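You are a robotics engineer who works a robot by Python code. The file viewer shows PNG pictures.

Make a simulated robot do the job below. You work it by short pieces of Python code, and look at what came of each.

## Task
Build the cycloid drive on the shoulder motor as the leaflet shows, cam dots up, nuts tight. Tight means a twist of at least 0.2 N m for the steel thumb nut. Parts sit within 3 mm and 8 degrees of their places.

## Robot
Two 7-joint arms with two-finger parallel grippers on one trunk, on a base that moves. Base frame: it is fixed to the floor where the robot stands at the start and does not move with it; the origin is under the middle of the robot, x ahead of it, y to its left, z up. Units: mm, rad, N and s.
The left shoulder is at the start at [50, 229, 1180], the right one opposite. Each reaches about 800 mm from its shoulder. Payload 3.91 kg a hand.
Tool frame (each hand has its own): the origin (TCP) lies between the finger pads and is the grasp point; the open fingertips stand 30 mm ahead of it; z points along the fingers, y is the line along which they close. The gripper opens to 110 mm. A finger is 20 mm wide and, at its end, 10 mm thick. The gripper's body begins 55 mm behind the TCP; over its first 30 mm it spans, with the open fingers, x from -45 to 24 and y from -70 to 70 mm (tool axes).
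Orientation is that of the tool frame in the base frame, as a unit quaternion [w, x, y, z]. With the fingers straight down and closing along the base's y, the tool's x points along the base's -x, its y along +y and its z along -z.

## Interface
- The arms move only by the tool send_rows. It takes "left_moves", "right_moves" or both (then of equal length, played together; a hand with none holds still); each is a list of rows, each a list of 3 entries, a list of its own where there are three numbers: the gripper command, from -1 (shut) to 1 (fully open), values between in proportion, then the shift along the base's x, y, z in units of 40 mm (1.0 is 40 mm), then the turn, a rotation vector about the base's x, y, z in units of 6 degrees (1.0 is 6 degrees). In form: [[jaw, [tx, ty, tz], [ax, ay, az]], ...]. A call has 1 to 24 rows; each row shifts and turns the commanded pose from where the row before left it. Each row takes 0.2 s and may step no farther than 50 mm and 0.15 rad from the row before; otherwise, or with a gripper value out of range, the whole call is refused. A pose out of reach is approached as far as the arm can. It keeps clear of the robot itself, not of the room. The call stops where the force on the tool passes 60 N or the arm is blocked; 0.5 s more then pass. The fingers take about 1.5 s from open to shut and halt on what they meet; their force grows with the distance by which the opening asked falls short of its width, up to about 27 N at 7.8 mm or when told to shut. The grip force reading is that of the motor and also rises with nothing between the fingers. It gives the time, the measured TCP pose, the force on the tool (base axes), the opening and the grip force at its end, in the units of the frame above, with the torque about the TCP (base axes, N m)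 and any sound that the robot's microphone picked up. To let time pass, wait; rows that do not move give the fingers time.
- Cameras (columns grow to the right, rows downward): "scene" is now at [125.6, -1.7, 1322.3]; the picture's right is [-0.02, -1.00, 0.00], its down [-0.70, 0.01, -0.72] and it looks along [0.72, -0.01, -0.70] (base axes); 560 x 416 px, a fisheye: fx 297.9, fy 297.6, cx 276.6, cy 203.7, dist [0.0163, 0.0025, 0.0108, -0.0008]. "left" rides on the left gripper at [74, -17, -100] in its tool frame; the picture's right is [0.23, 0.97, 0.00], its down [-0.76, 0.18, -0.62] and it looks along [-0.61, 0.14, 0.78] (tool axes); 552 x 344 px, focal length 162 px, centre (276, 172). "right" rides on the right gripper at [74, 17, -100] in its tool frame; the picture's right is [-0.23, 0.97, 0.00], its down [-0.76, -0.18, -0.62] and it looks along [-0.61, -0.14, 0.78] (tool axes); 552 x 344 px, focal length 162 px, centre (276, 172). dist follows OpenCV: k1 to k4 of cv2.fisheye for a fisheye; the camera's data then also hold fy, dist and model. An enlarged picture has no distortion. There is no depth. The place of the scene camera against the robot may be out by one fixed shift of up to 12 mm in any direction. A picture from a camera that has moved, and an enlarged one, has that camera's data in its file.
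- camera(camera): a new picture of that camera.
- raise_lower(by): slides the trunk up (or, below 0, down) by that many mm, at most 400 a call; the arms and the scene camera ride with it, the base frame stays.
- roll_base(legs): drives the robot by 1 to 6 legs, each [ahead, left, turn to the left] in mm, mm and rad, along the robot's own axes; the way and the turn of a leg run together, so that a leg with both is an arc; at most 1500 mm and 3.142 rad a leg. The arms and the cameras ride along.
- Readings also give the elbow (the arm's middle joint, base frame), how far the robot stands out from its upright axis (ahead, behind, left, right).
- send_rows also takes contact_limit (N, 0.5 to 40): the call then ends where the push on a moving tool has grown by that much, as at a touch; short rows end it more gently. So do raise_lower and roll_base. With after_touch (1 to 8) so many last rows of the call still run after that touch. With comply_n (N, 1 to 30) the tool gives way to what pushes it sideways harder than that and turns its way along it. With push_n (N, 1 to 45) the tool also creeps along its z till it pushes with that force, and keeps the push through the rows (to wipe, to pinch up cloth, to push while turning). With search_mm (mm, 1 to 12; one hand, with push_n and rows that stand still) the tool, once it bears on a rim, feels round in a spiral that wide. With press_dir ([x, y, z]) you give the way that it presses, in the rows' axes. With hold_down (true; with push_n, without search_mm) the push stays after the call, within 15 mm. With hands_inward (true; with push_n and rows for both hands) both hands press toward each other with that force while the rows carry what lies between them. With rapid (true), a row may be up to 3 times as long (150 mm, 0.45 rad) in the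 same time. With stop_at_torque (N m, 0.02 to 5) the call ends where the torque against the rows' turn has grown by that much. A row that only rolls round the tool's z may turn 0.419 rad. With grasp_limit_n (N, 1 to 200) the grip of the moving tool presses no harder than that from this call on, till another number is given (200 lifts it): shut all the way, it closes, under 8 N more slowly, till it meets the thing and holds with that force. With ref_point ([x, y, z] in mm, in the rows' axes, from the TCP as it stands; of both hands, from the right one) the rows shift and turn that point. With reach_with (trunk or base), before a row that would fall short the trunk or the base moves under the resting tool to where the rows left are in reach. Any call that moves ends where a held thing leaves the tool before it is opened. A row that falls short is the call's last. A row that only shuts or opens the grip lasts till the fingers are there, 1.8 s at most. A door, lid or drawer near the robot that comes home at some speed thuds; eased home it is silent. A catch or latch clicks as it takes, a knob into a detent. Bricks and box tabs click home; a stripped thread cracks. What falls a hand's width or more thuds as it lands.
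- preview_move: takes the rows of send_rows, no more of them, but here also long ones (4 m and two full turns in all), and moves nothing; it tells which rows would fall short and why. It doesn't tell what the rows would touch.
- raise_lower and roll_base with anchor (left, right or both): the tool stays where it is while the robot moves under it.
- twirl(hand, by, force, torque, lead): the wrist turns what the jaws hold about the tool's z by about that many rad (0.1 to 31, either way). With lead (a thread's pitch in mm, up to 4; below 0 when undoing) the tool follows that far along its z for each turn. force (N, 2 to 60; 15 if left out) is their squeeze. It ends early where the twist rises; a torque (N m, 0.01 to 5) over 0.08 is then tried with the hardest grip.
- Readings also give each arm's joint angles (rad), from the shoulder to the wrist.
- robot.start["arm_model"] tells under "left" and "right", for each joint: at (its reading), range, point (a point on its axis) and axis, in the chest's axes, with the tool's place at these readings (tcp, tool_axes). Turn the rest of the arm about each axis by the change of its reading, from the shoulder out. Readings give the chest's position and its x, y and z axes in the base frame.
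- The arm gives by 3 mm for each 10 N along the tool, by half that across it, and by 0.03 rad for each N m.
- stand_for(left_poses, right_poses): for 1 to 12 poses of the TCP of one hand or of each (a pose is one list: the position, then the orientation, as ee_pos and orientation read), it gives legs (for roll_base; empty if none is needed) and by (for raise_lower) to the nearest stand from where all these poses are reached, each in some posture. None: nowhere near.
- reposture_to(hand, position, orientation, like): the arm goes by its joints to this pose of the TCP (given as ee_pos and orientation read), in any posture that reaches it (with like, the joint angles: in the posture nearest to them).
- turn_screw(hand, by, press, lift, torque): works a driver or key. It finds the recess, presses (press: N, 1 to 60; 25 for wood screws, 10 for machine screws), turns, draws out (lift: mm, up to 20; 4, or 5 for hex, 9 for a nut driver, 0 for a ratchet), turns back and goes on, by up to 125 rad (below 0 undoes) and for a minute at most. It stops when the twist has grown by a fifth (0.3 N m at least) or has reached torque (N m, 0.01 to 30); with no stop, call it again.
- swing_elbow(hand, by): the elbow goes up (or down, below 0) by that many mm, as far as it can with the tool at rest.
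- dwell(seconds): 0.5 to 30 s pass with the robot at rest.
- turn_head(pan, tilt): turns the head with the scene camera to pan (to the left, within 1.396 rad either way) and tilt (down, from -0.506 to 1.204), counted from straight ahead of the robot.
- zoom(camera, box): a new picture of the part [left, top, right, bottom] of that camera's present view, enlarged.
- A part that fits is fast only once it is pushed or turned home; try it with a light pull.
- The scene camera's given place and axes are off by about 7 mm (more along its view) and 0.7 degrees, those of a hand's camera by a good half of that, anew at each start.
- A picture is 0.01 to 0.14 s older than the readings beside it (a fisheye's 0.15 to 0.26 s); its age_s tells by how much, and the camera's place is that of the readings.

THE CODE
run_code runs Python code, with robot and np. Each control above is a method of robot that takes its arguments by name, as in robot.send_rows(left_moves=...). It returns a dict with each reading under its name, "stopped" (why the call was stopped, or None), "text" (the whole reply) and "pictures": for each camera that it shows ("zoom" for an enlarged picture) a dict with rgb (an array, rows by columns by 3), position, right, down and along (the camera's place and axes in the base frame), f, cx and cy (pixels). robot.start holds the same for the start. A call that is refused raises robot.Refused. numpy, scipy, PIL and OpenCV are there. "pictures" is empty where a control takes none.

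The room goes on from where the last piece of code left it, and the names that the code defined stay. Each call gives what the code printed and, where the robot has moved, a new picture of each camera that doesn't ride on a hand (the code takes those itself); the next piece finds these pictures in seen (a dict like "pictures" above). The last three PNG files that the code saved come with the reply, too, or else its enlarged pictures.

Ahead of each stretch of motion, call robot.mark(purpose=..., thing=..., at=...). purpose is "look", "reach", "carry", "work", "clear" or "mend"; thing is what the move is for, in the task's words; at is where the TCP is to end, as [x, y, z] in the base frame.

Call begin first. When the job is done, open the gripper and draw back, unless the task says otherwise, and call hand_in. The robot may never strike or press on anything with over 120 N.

Request:
begin()

```text
The code runs in /workdir/runs/start0.
time_s: 0.0
left_ee_pos: [319.6, 149.1, 1189.2]
left_orientation: [0.0, 0.0, 1.0, 0.0]
left_wrist_force: [0.3, -0.6, 0.2]
left_torque: [0.01, -0.03, 0.03]
left_finger_gap: 110.1
left_grip_force: 0.1
left_joint angles: [2.098, 0.773, -1.447, 2.077, 2.152, -1.796, 1.395]
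left_elbow: [253.9, 435.8, 1299.8]
right_ee_pos: [399.5, -120.9, 1128.5]
right_orientation: [0.0, 0.0, 1.0, 0.0]
right_wrist_force: [0.9, -0.3, -0.6]
right_torque: [0.0, 0.02, -0.04]
right_finger_gap: 109.9
right_grip_force: 0.1
right_joint angles: [1.689, 0.607, -1.258, 1.887, -1.351, 1.897, -1.81]
right_elbow: [314.1, -388.1, 1216.4]
trunk travel left (down, up): [-400.0, 103.0]
robot x, y, heading: [-1.2, -1.9, 0.0]
stands out: [444.0, 295.0, 493.0, 456.0]
chest position: [0.6, -0.3, 1180.6]
chest axes: [[1.0, 0.0, 0.0], [0.0, 1.0, 0.0], [0.0, 0.0, 1.0]]
head pan, tilt: [-0.017, 0.773]
at 0 s; pictures: scene
```

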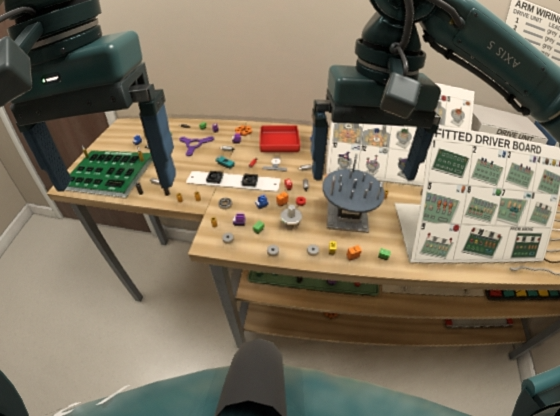

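```python
from PIL import Image
import json
def save(p,name,scale=1):
    im=Image.fromarray(np.asarray(p['rgb']).astype('uint8'))
    if scale!=1: im=im.resize((int(im.width*scale),int(im.height*scale)),Image.LANCZOS)
    im.save(name)
print(robot.start.keys())
print(robot.start['pictures']['scene'].keys())
for k,v in robot.start['pictures']['scene'].items():
    if k!='rgb': print(k,v)
print(robot.start['arm_model'])
r=robot.zoom(camera='scene',box=[300,90,440,200]); save(r['pictures']['zoom'],'a.png'); print(r['text'])
r=robot.zoom(camera='scene',box=[190,150,400,280]); save(r['pictures']['zoom'],'b.png')
r=robot.zoom(camera='scene',box=[150,100,330,220]); save(r['pictures']['zoom'],'c.png')
print(r['pictures']['zoom']['rgb'].shape)
```

```text
dict_keys(['stopped', 'text', 'time_s', 'left_ee_pos', 'left_orientation', 'left_wrist_force', 'left_torque', 'left_finger_gap', 'left_grip_force', 'left_joint angles', 'left_elbow', 'right_ee_pos', 'right_orientation', 'right_wrist_force', 'right_torque', 'right_finger_gap', 'right_grip_force', 'right_joint angles', 'right_elbow', 'trunk travel left (down, up)', 'robot x, y, heading', 'stands out', 'chest position', 'chest axes', 'head pan, tilt', 'pictures', 'arm_model'])
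dict_keys(['position', 'right', 'down', 'along', 'f', 'cx', 'cy', 'fy', 'dist', 'model', 'age_s', 'rgb'])
position [ 125.6   -1.7 1322.3]
right [-0.0175 -0.9998  0.    ]
down [-0.6981  0.0122 -0.7159]
along [ 0.7158 -0.0125 -0.6982]
f 297.9
cx 276.6
cy 203.7
fy 297.6
dist [ 0.0163  0.0025  0.0108 -0.0008]
model fisheye
age_s 0.172
{'left': {'at': [2.09806, 0.77353, -1.44705, 2.07642, 2.15269, -1.79647, 1.39452], 'range': [[-1.15192, 2.96706], [-0.40143, 2.56563], [-2.56563, 2.56563], [0.03491, 2.51327], [-2.86234, 2.86234], [-2.00713, 2.00713], [-3.00197, 3.00197]], 'point': [[50.0, 164.6, 0.0], [50.0, 229.0, 0.0], [107.5, 294.0, 33.5], [252.4, 431.4, 120.7], [284.8, 344.6, 152.9], [319.5, 148.9, 198.6], [319.5, 148.8, 143.6]], 'axis': [[0.0, -1.0, 0.0], [-0.5031, 0.0, 0.8642], [-0.6183, -0.6986, -0.36], [0.5738, -0.0883, -0.8142], [-0.1704, 0.9596, -0.2241], [-0.9846, -0.1748, 0.0001], [0.0001, 0.0004, 1.0]], 'slides': [False, False, False, False, False, False, False], 'tcp': [319.5, 148.8, 8.6], 'tool_axes': [[-1.0, 0.0005, 0.0001], [0.0005, 1.0, -0.0004], [-0.0001, -0.0004, -1.0]]}, 'right': {'at': [1.68965, 0.60737, -1.25856, 1.88688, -1.35001, 1.89752, -1.81008], 'range': [[-1.15192, 2.96706], [-0.40143, 2.56563], [-2.56563, 2.56563], [0.03491, 2.51327], [-2.86234, 2.86234], [-2.00713, 2.00713], [-3.00197, 3.00197]], 'point': [[50.0, -164.6, 0.0], [50.0, -229.0, 0.0], [125.8, -282.1, 9.1], [312.8, -390.3, 37.6], [353.0, -308.0, 72.5], [398.8, -120.3, 138.0], [398.8, -120.3, 83.0]], 'axis': [[0.0, -1.0, 0.0], [0.1185, 0.0, -0.9929], [0.8153, -0.5708, 0.0973], [-0.2869, -0.2523, 0.9241], [0.2245, 0.9201, 0.3209], [-0.9715, 0.2371, 0.0], [0.0, 0.0, -1.0]], 'slides': [False, False, False, False, False, False, False], 'tcp': [398.8, -120.3, -52.0], 'tool_axes': [[-1.0, 0.0001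, 0.0], [0.0001, 1.0, 0.0], [0.0, 0.0, -1.0]]}}
3.34 times; it has an f, cx and cy of its own
(560, 560, 3)
at 0 s; pictures: a.png, b.png, c.png
```

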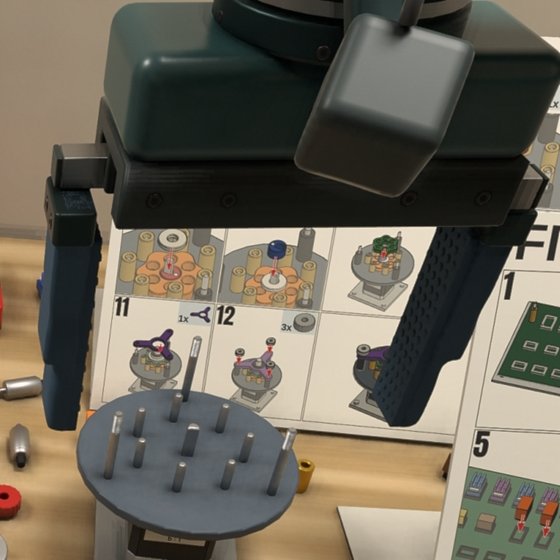

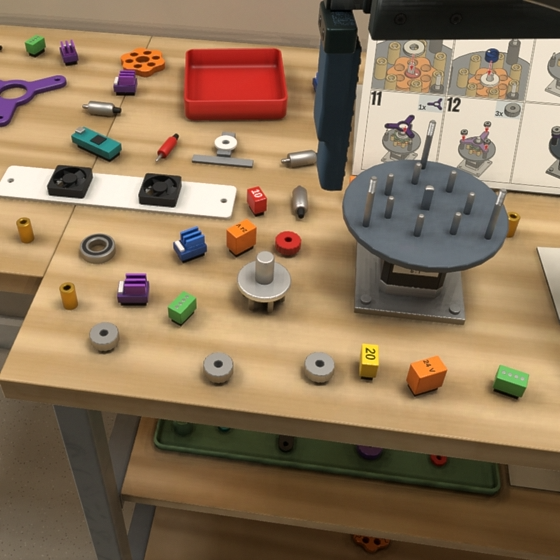

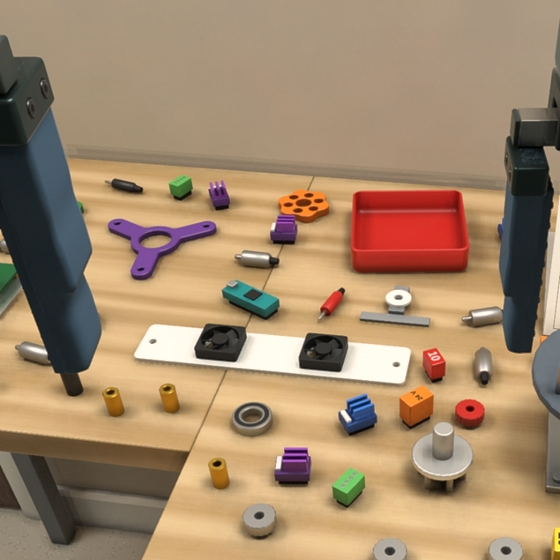

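```python
r=robot.camera(camera='right'); save(r['pictures']['right'],'a.png',2); 
for k,v in r['pictures']['right'].items():
    if k!='rgb': print(k,v)
r=robot.camera(camera='left'); save(r['pictures']['left'],'b.png',2)
r=robot.camera(camera='scene'); save(r['pictures']['scene'],'c.png',2)
```

```text
position [ 325.9 -104.2 1229. ]
right [ 2.283e-01  9.736e-01 -8.000e-04]
down [ 0.7611 -0.1778  0.6238]
along [ 0.6072 -0.1431 -0.7815]
f 162.2
cx 276.0
cy 172.0
age_s 0.02
at 0 s; pictures: a.png, b.png, c.png
```

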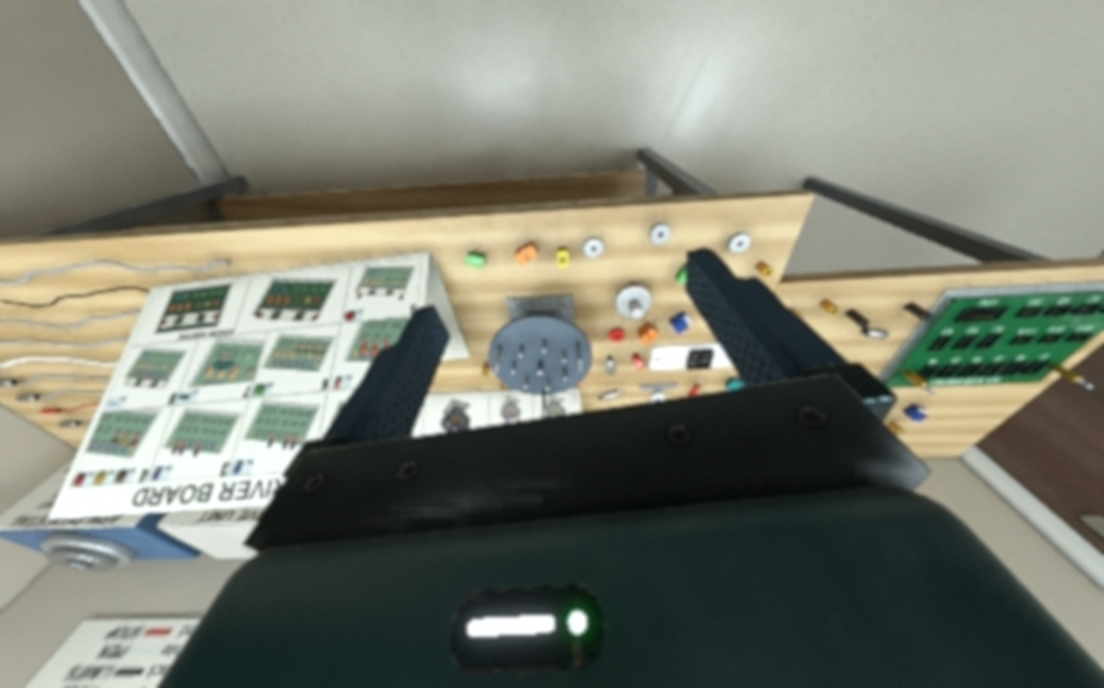

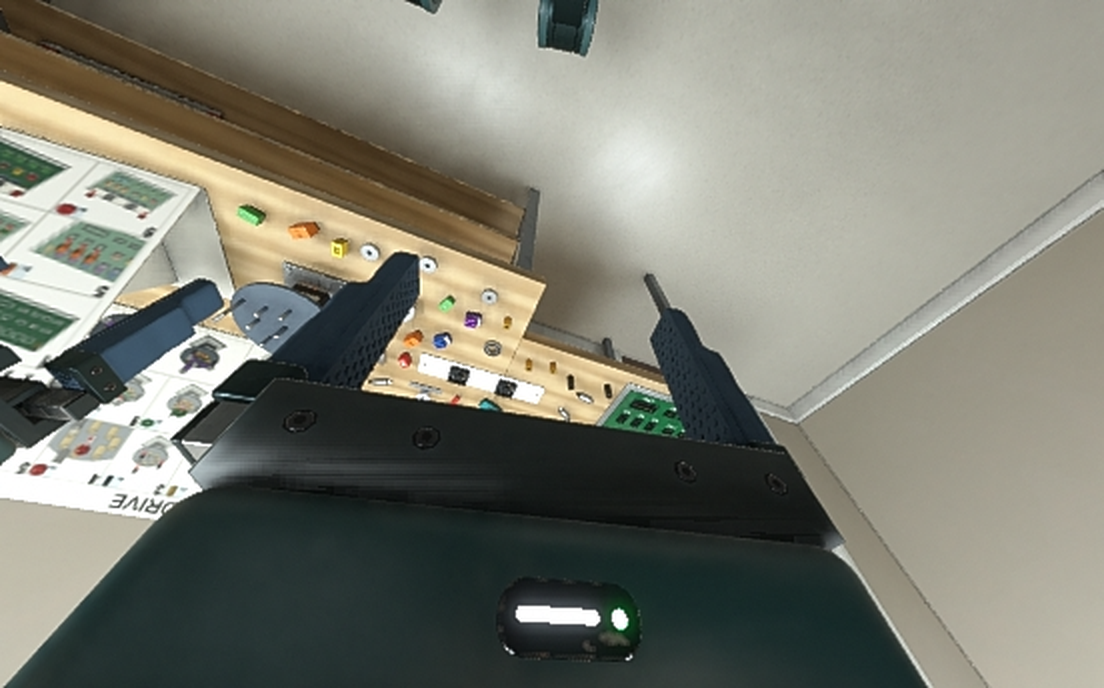

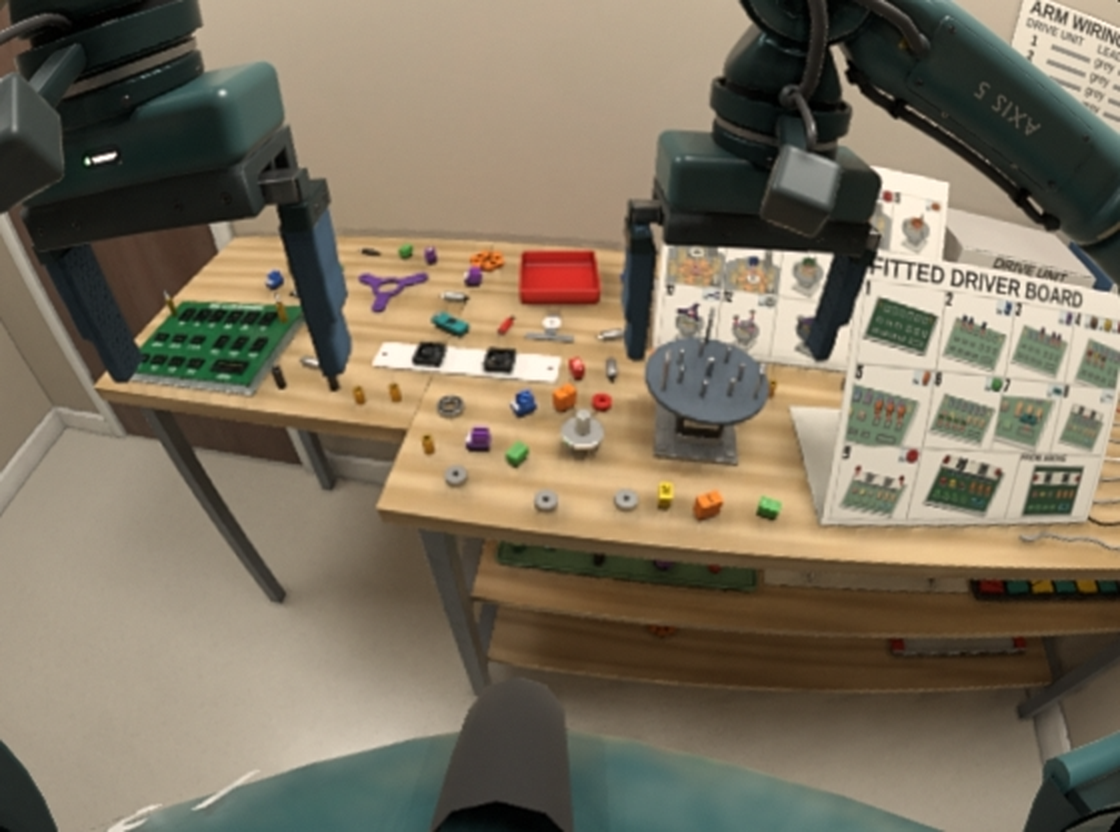

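```python
import cv2
from scipy.spatial.transform import Rotation as Rot
np.set_printoptions(precision=2,suppress=True,linewidth=160)
def ray(p,u,v):
    if p.get('model')=='fisheye':
        K=np.array([[p['f'],0,p['cx']],[0,p['fy'],p['cy']],[0,0,1.]])
        x,y=cv2.fisheye.undistortPoints(np.array([[[u,v]]],float),K,np.array(p['dist'],float))[0,0]
    else:
        x,y=(u-p['cx'])/p['f'],(v-p['cy'])/p.get('fy',p['f'])
    d=np.array(p['right'])*x+np.array(p['down'])*y+np.array(p['along'])
    return np.array(p['position'],float),d/np.linalg.norm(d)
def proj(p,P):
    P=np.atleast_2d(np.array(P,float))-np.array(p['position'])
    c=np.stack([P@np.array(p['right']),P@np.array(p['down']),P@np.array(p['along'])],1)
    if p.get('model')=='fisheye':
        K=np.array([[p['f'],0,p['cx']],[0,p['fy'],p['cy']],[0,0,1.]])
        uv=cv2.fisheye.distortPoints((c[:,:2]/c[:,2:]).reshape(-1,1,2),K,np.array(p['dist'],float)).reshape(-1,2)
    else:
        uv=c[:,:2]/c[:,2:]*p['f']+[p['cx'],p['cy']]
    return uv.squeeze()
def onz(p,u,v,z):
    o,d=ray(p,u,v); return o+d*(z-o[2])/d[2]
def tri(obs):
    A=np.zeros((3,3));b=np.zeros(3);rs=[]
    for p,u,v in obs:
        o,d=ray(p,u,v);M=np.eye(3)-np.outer(d,d);A+=M;b+=M@o;rs.append((o,M))
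    X=np.linalg.solve(A,b)
    return X,[round(float(np.linalg.norm(M@(X-o))),1) for o,M in rs]
S0=robot.camera(camera='scene')['pictures']['scene'];L0=robot.camera(camera='left')['pictures']['left'];R0=robot.camera(camera='right')['pictures']['right']
print(tri([(S0,626/2,498/2),(L0,369/2,252/2),(R0,593/2,247/2)]))
print(tri([(S0,546/2,499/2),(L0,428/2,264/2),(R0,660/2,233/2)]))
print(tri([(S0,456/2,475/2),(L0,489/2,297/2),(R0,739/2,242/2)]))
print(tri([(S0,769/2,507/2),(L0,250/2,214/2),(R0,476/2,259/2)]))
print('corner',tri([(S0,379/2,510/2),(L0,545/2,284/2),(R0,812/2,194/2)]))
print('leaflet2 low',tri([(S0,822/2,523/2),(L0,204/2,187/2),(R0,430/2,254/2)]))
print('leaflet2 low r',tri([(S0,1092/2,520/2),(R0,150/2,288/2)]))
print('plate',tri([(S0,707/2,378/2),(R0,541/2,355/2)]))
```

```text
(array([496.43, -87.71, 826.26]), [3.8, 1.1, 2.8])
(array([498.33,  -3.56, 823.67]), [3.2, 1.4, 2.1])
(array([533.7 ,  94.18, 822.99]), [2.6, 1.4, 1.5])
(array([ 474.8 , -238.47,  830.67]), [3.0, 1.1, 2.5])
corner (array([498.29, 179.91, 806.62]), [1.5, 1.1, 0.6])
leaflet2 low (array([ 459.8 , -302.04,  813.89]), [2.1, 2.3, 2.1])
leaflet2 low r (array([ 414.58, -710.42,  821.83]), [0.9, 0.9])
plate (array([ 596.61, -179.84,  902.45]), [3.3, 3.3])
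at 0 s; pictures: none, as the robot has not moved
```

```python
robot.mark(purpose='look',thing='cycloid drive leaflet',at=[280,-360,1170])
d=np.array([280,-360,1170])-np.array([399.5,-120.9,1128.5])
w=np.array([.5,1,1.2,1.2,1.2,1.2,1,.5]);w/=w.sum()
rows=[[1,list(d*k/40),[0,0,0]] for k in w]
print(robot.preview_move(right_moves=rows)['text'])
r=robot.send_rows(right_moves=rows);print(r['text'])
r=robot.zoom(camera='scene',box=[320,55,480,200]); save(r['pictures']['zoom'],'a.png',2)
```

```text
every row is in reach
time_s: 2.5
left_ee_pos: [319.6, 149.0, 1189.4]
left_orientation: [0.0, 0.0, 1.0, 0.0]
left_wrist_force: [-0.6, -0.9, -0.1]
left_torque: [0.0, 0.02, -0.02]
left_finger_gap: 110.1
left_grip_force: 0.0
left_joint angles: [2.096, 0.775, -1.449, 2.08, 2.15, -1.794, 1.395]
left_elbow: [252.0, 430.3, 1300.3]
right_ee_pos: [280.5, -360.1, 1170.9]
right_orientation: [0.0, -0.001, 1.0, 0.001]
right_wrist_force: [-0.9, -0.6, 0.1]
right_torque: [-0.01, 0.02, -0.01]
right_finger_gap: 109.9
right_grip_force: 0.0
right_joint angles: [2.791, 1.463, -2.161, 2.169, -1.096, 2.009, -2.365]
right_elbow: [78.3, -534.4, 1222.9]
right joints allow a turn about the tool's z of: [5.236, -0.524]
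trunk travel left (down, up): [-400.0, 103.0]
robot x, y, heading: [-1.2, -1.9, 0.0]
stands out: [365.0, 295.0, 493.0, 600.0]
chest position: [0.4, -0.0, 1182.6]
chest axes: [[1.0, 0.0, 0.0], [0.0, 1.0, 0.0001], [0.0, -0.0001, 1.0]]
head pan, tilt: [-0.017, 0.773]
at 2 s; pictures: scene, a.png
```

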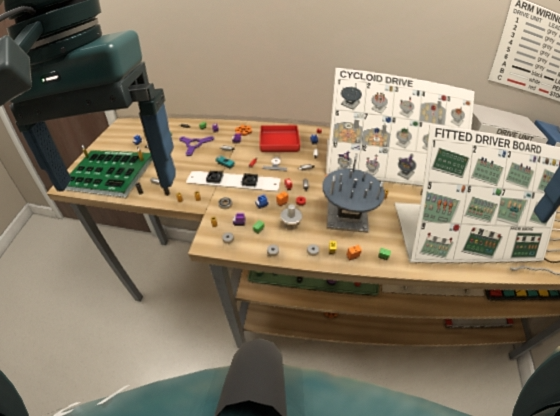

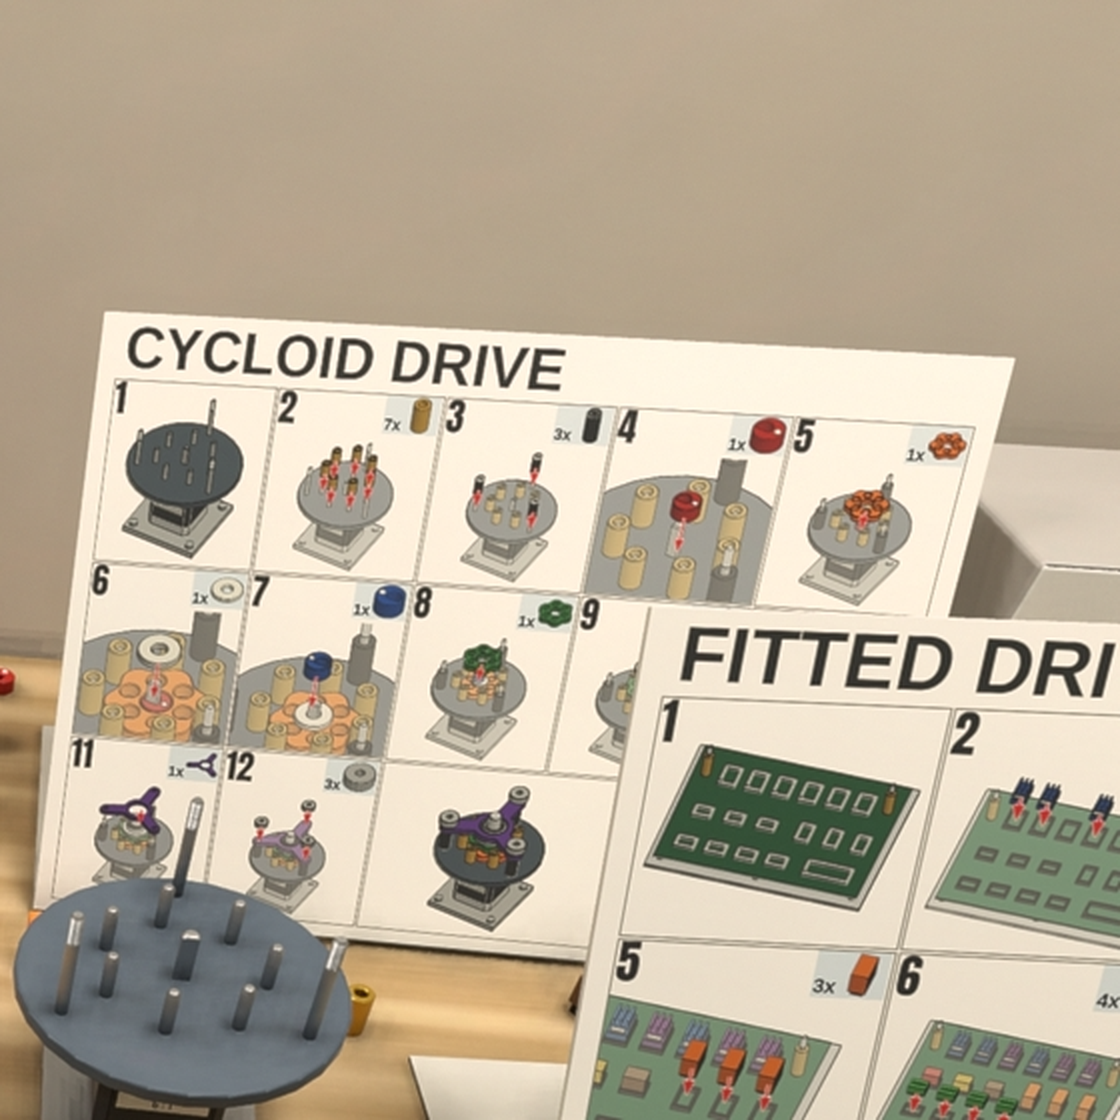

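```python
def Z(cam,box,name=None,scale=2):
    p=robot.zoom(camera=cam,box=[float(b) for b in box])['pictures']['zoom']
    if name: save(p,name,scale)
    return p
Z('scene',[332,72,400,135],'a.png');Z('scene',[395,80,470,135],'b.png');Z('scene',[328,112,395,175],'c.png')
```

```text
at 2 s; pictures: a.png, b.png, c.png
```

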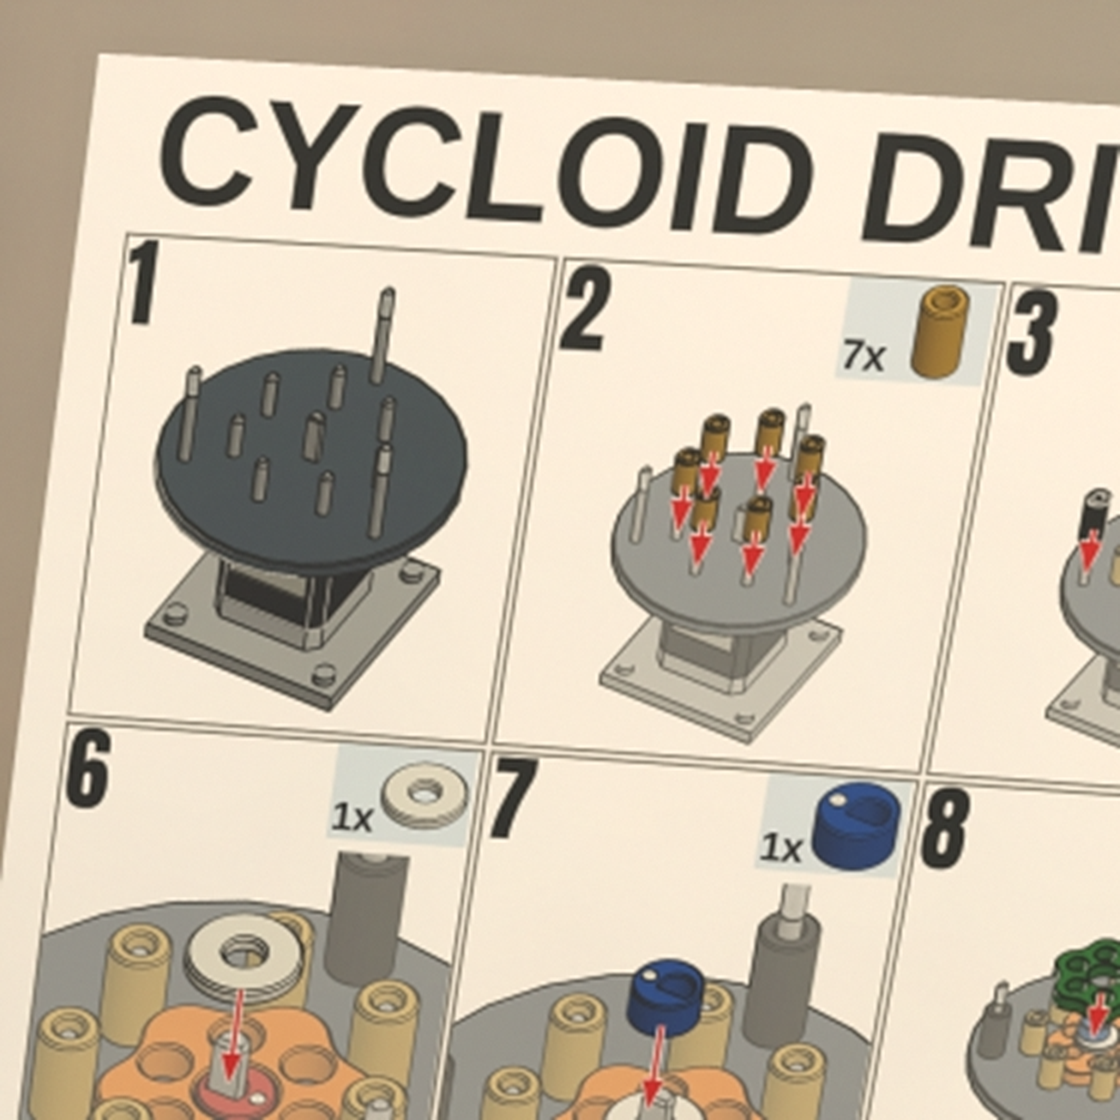

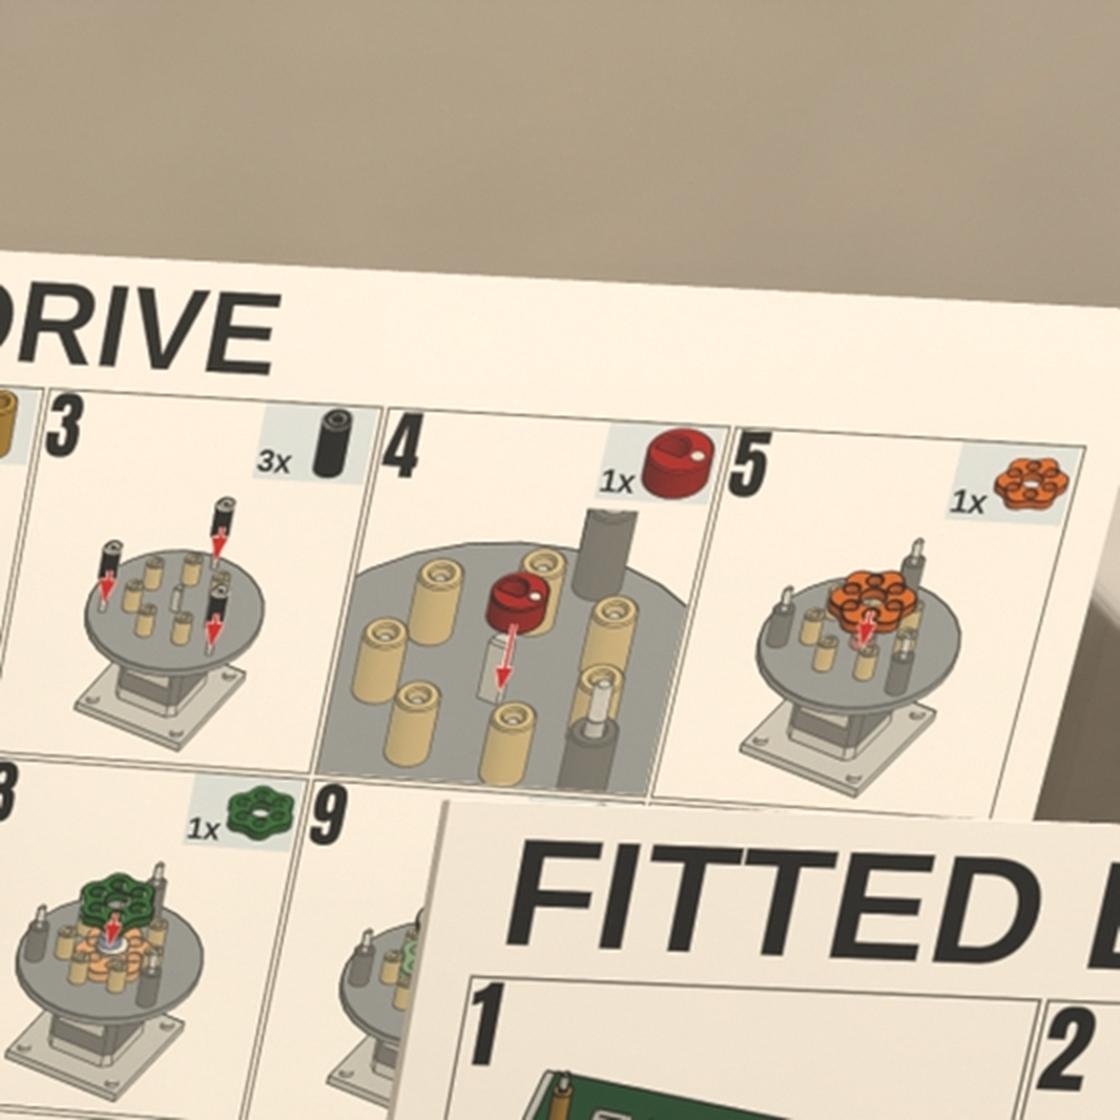

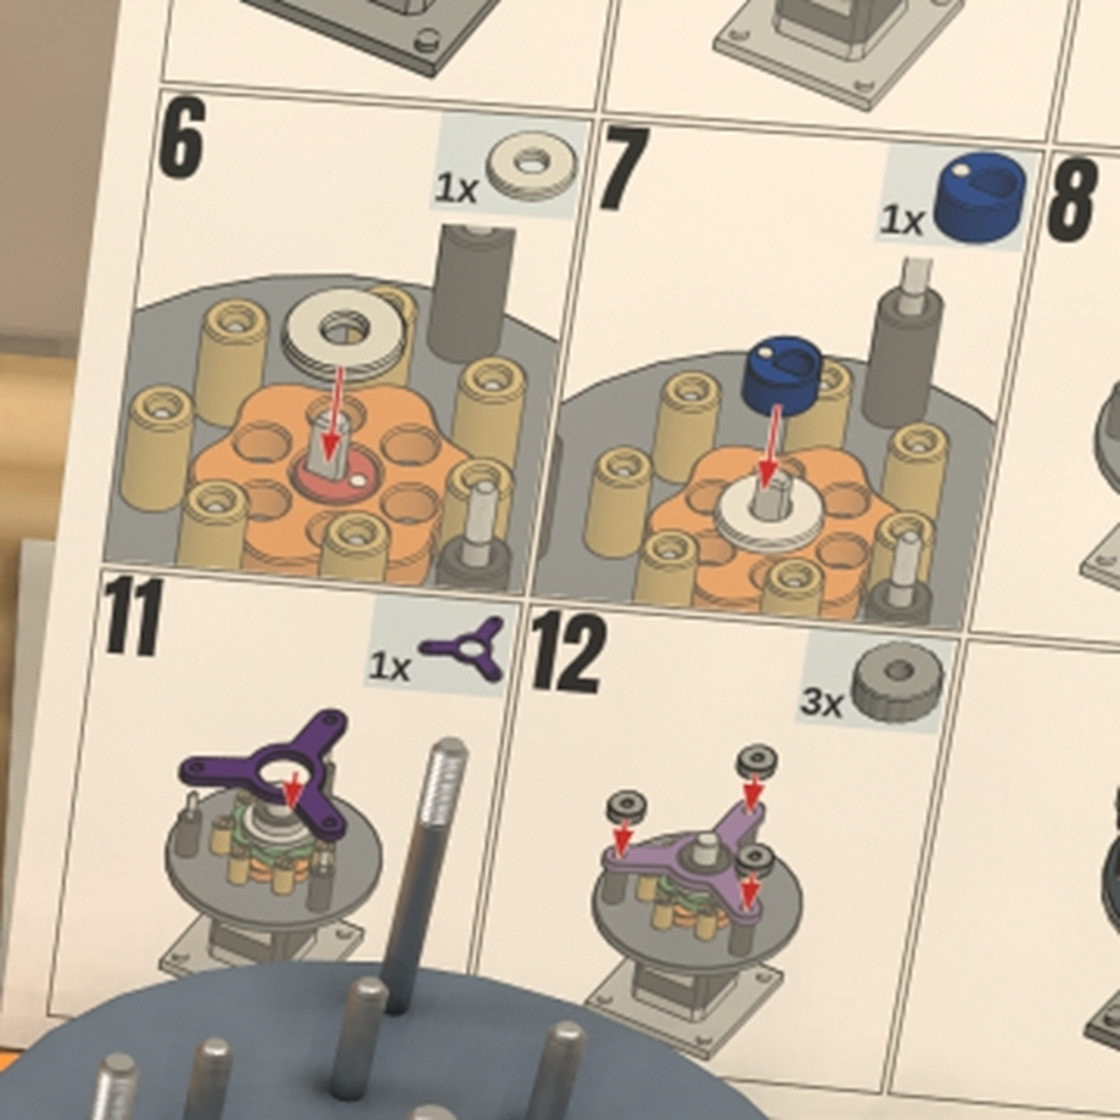

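```python
Z('scene',[380,115,445,185],'a.png')
L1=robot.camera(camera='left')['pictures']['left'];save(L1,'b.png',2)
Z('left',[0,150,130,265],'c.png')
```

```text
at 2 s; pictures: a.png, b.png, c.png
```

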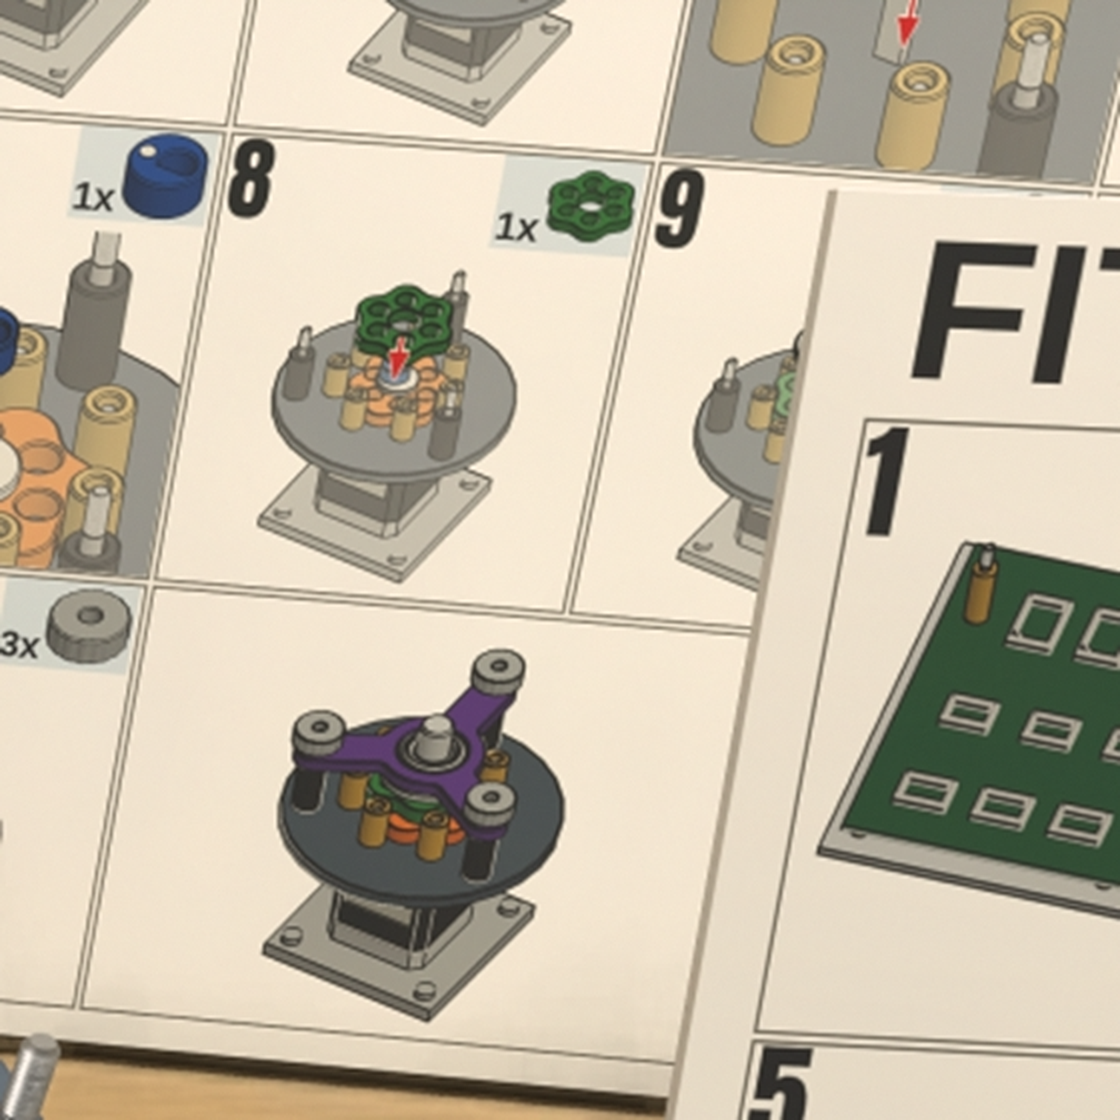

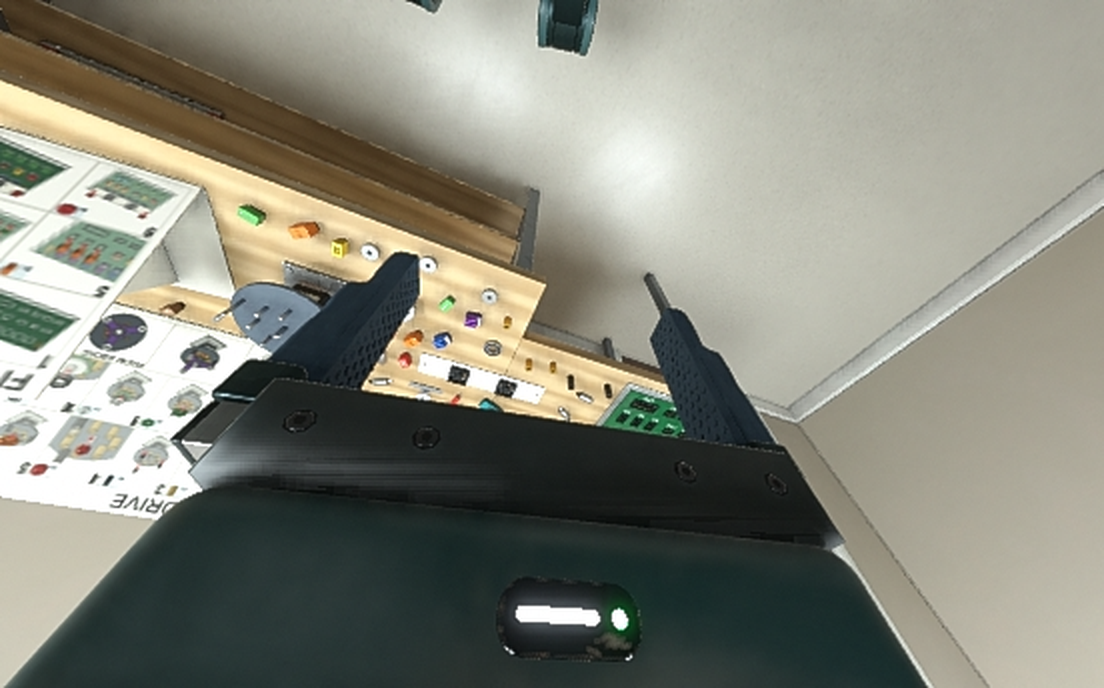

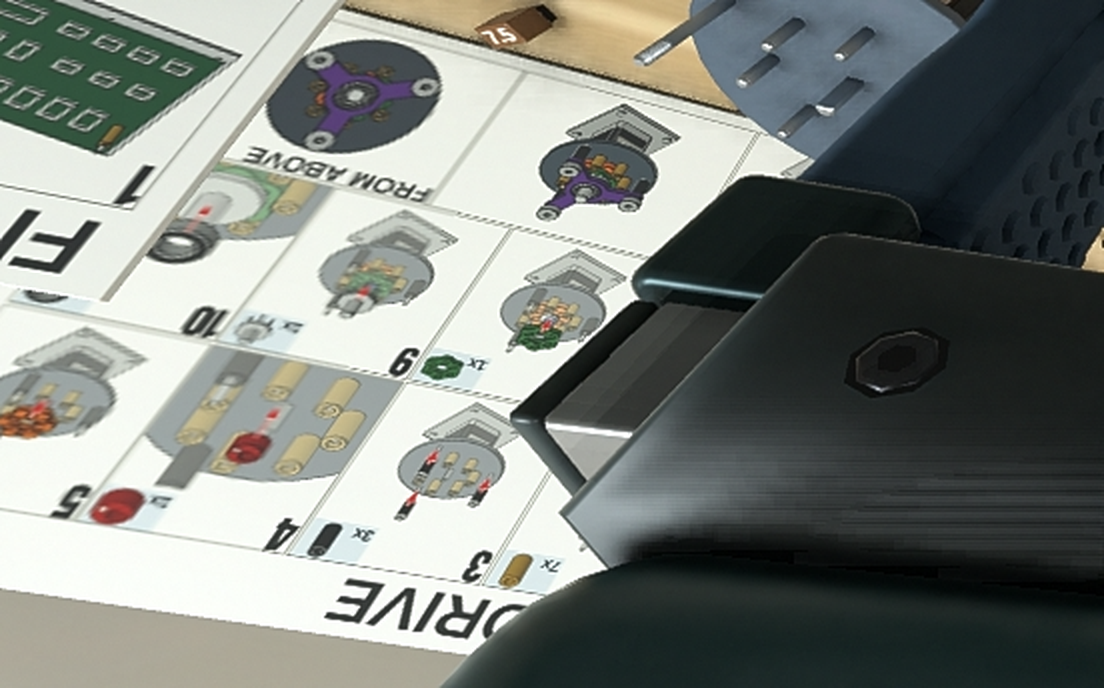

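```python
p=Z('left',[10,150,80,205]);Image.fromarray(p['rgb'][::-1,::-1]).resize((1104,688),Image.LANCZOS).save('a.png')
Z('scene',[265,110,345,190],'b.png');Z('scene',[170,105,265,185],'c.png')
```

```text
at 2 s; pictures: a.png, b.png, c.png
```

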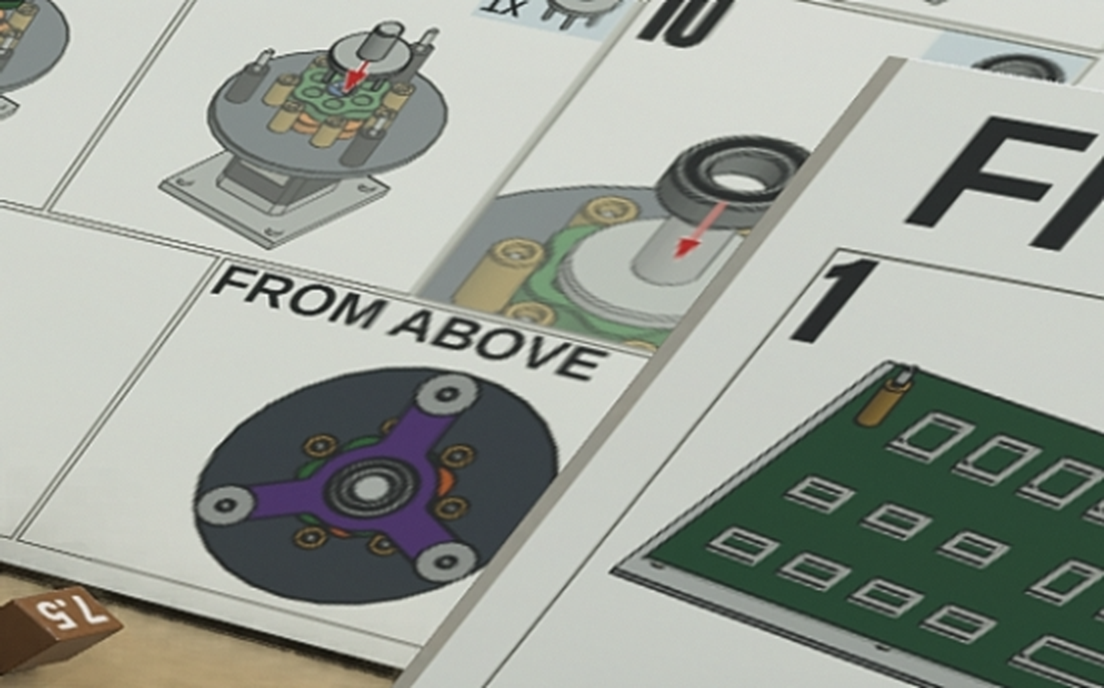

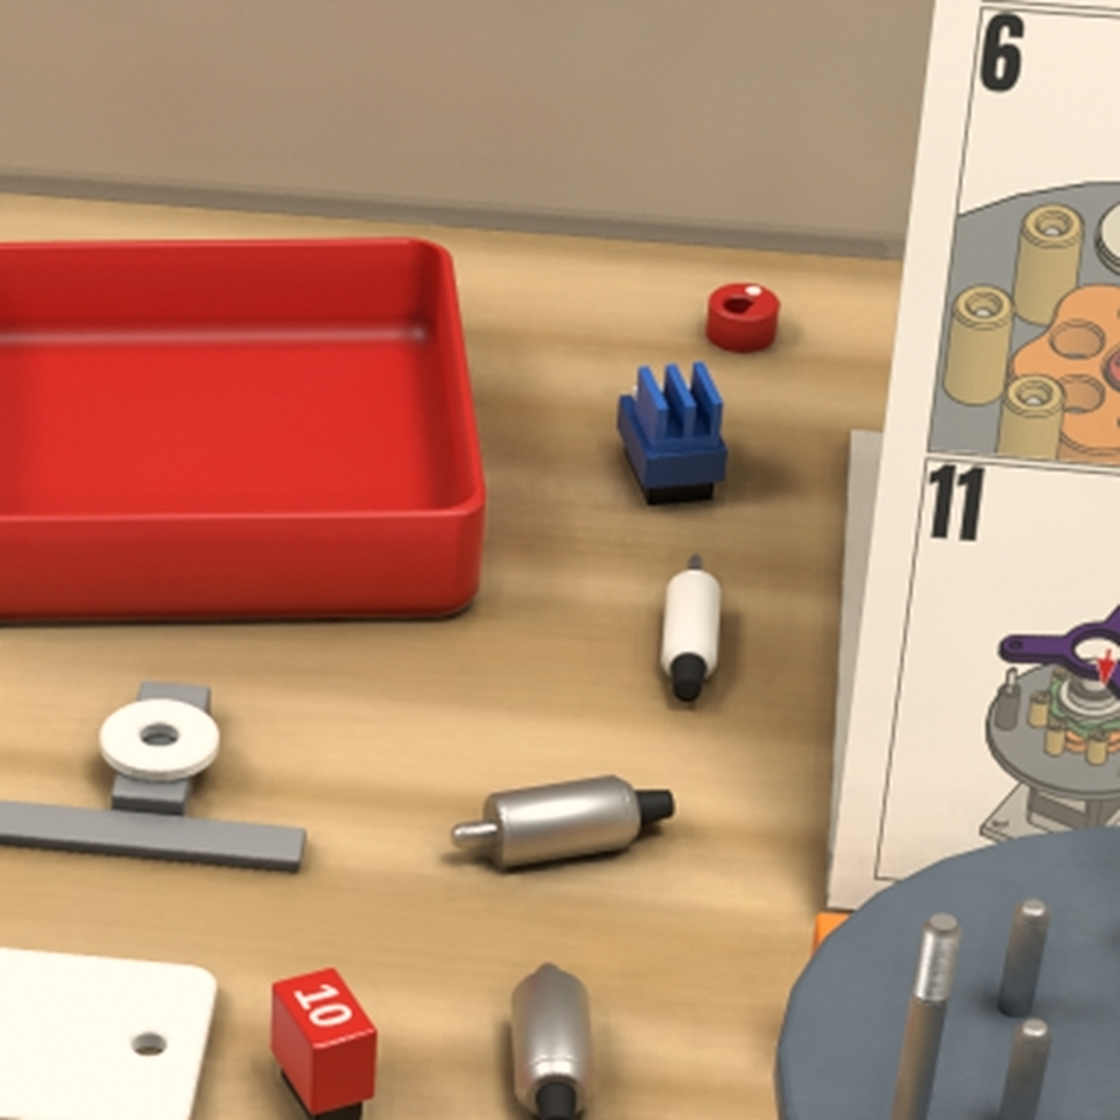

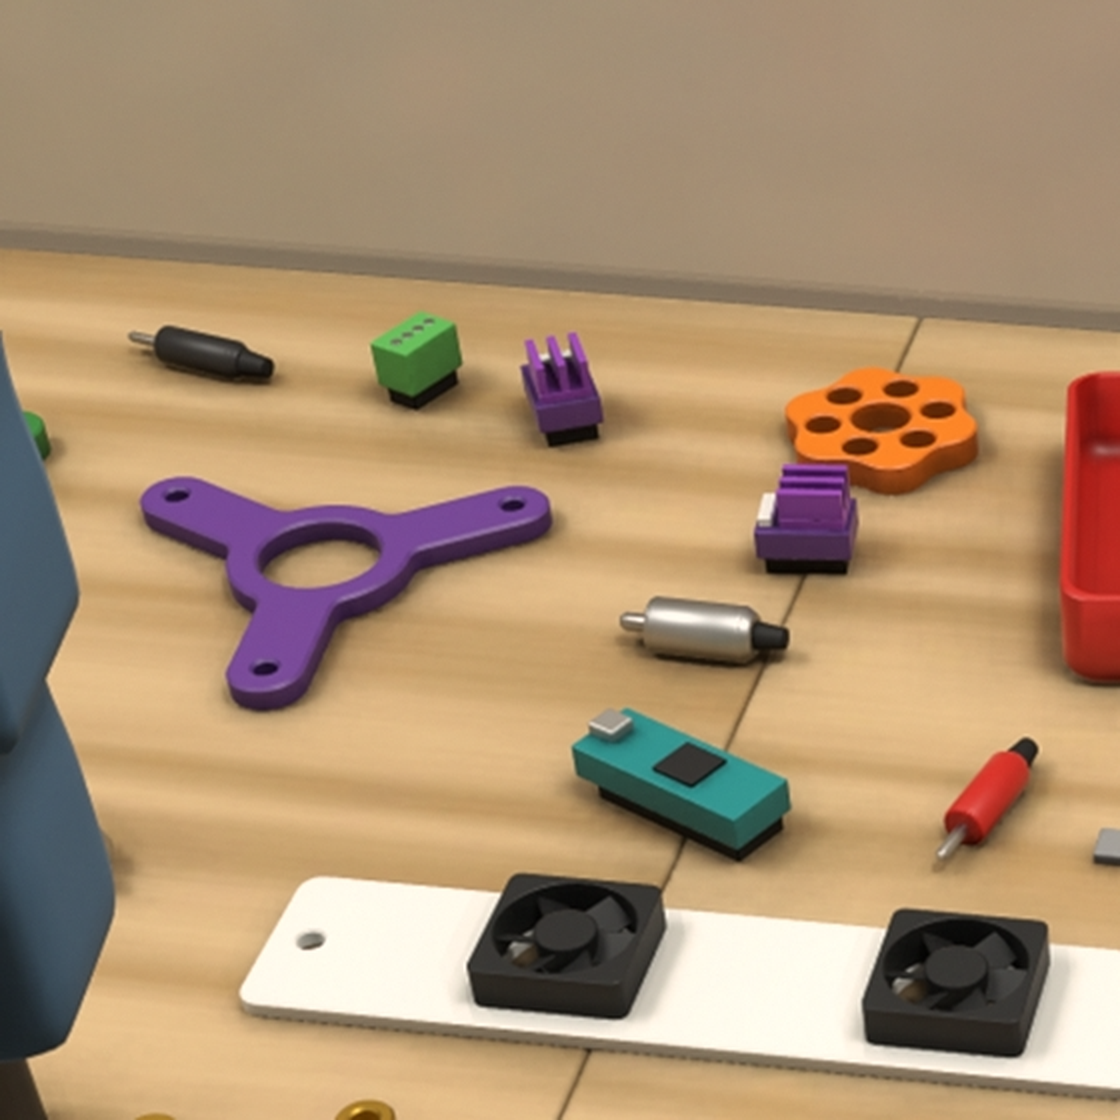

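```python
Z('scene',[90,115,200,215],'a.png');Z('scene',[320,160,410,240],'b.png');Z('scene',[200,175,325,265],'c.png')
```

```text
at 2 s; pictures: a.png, b.png, c.png
```

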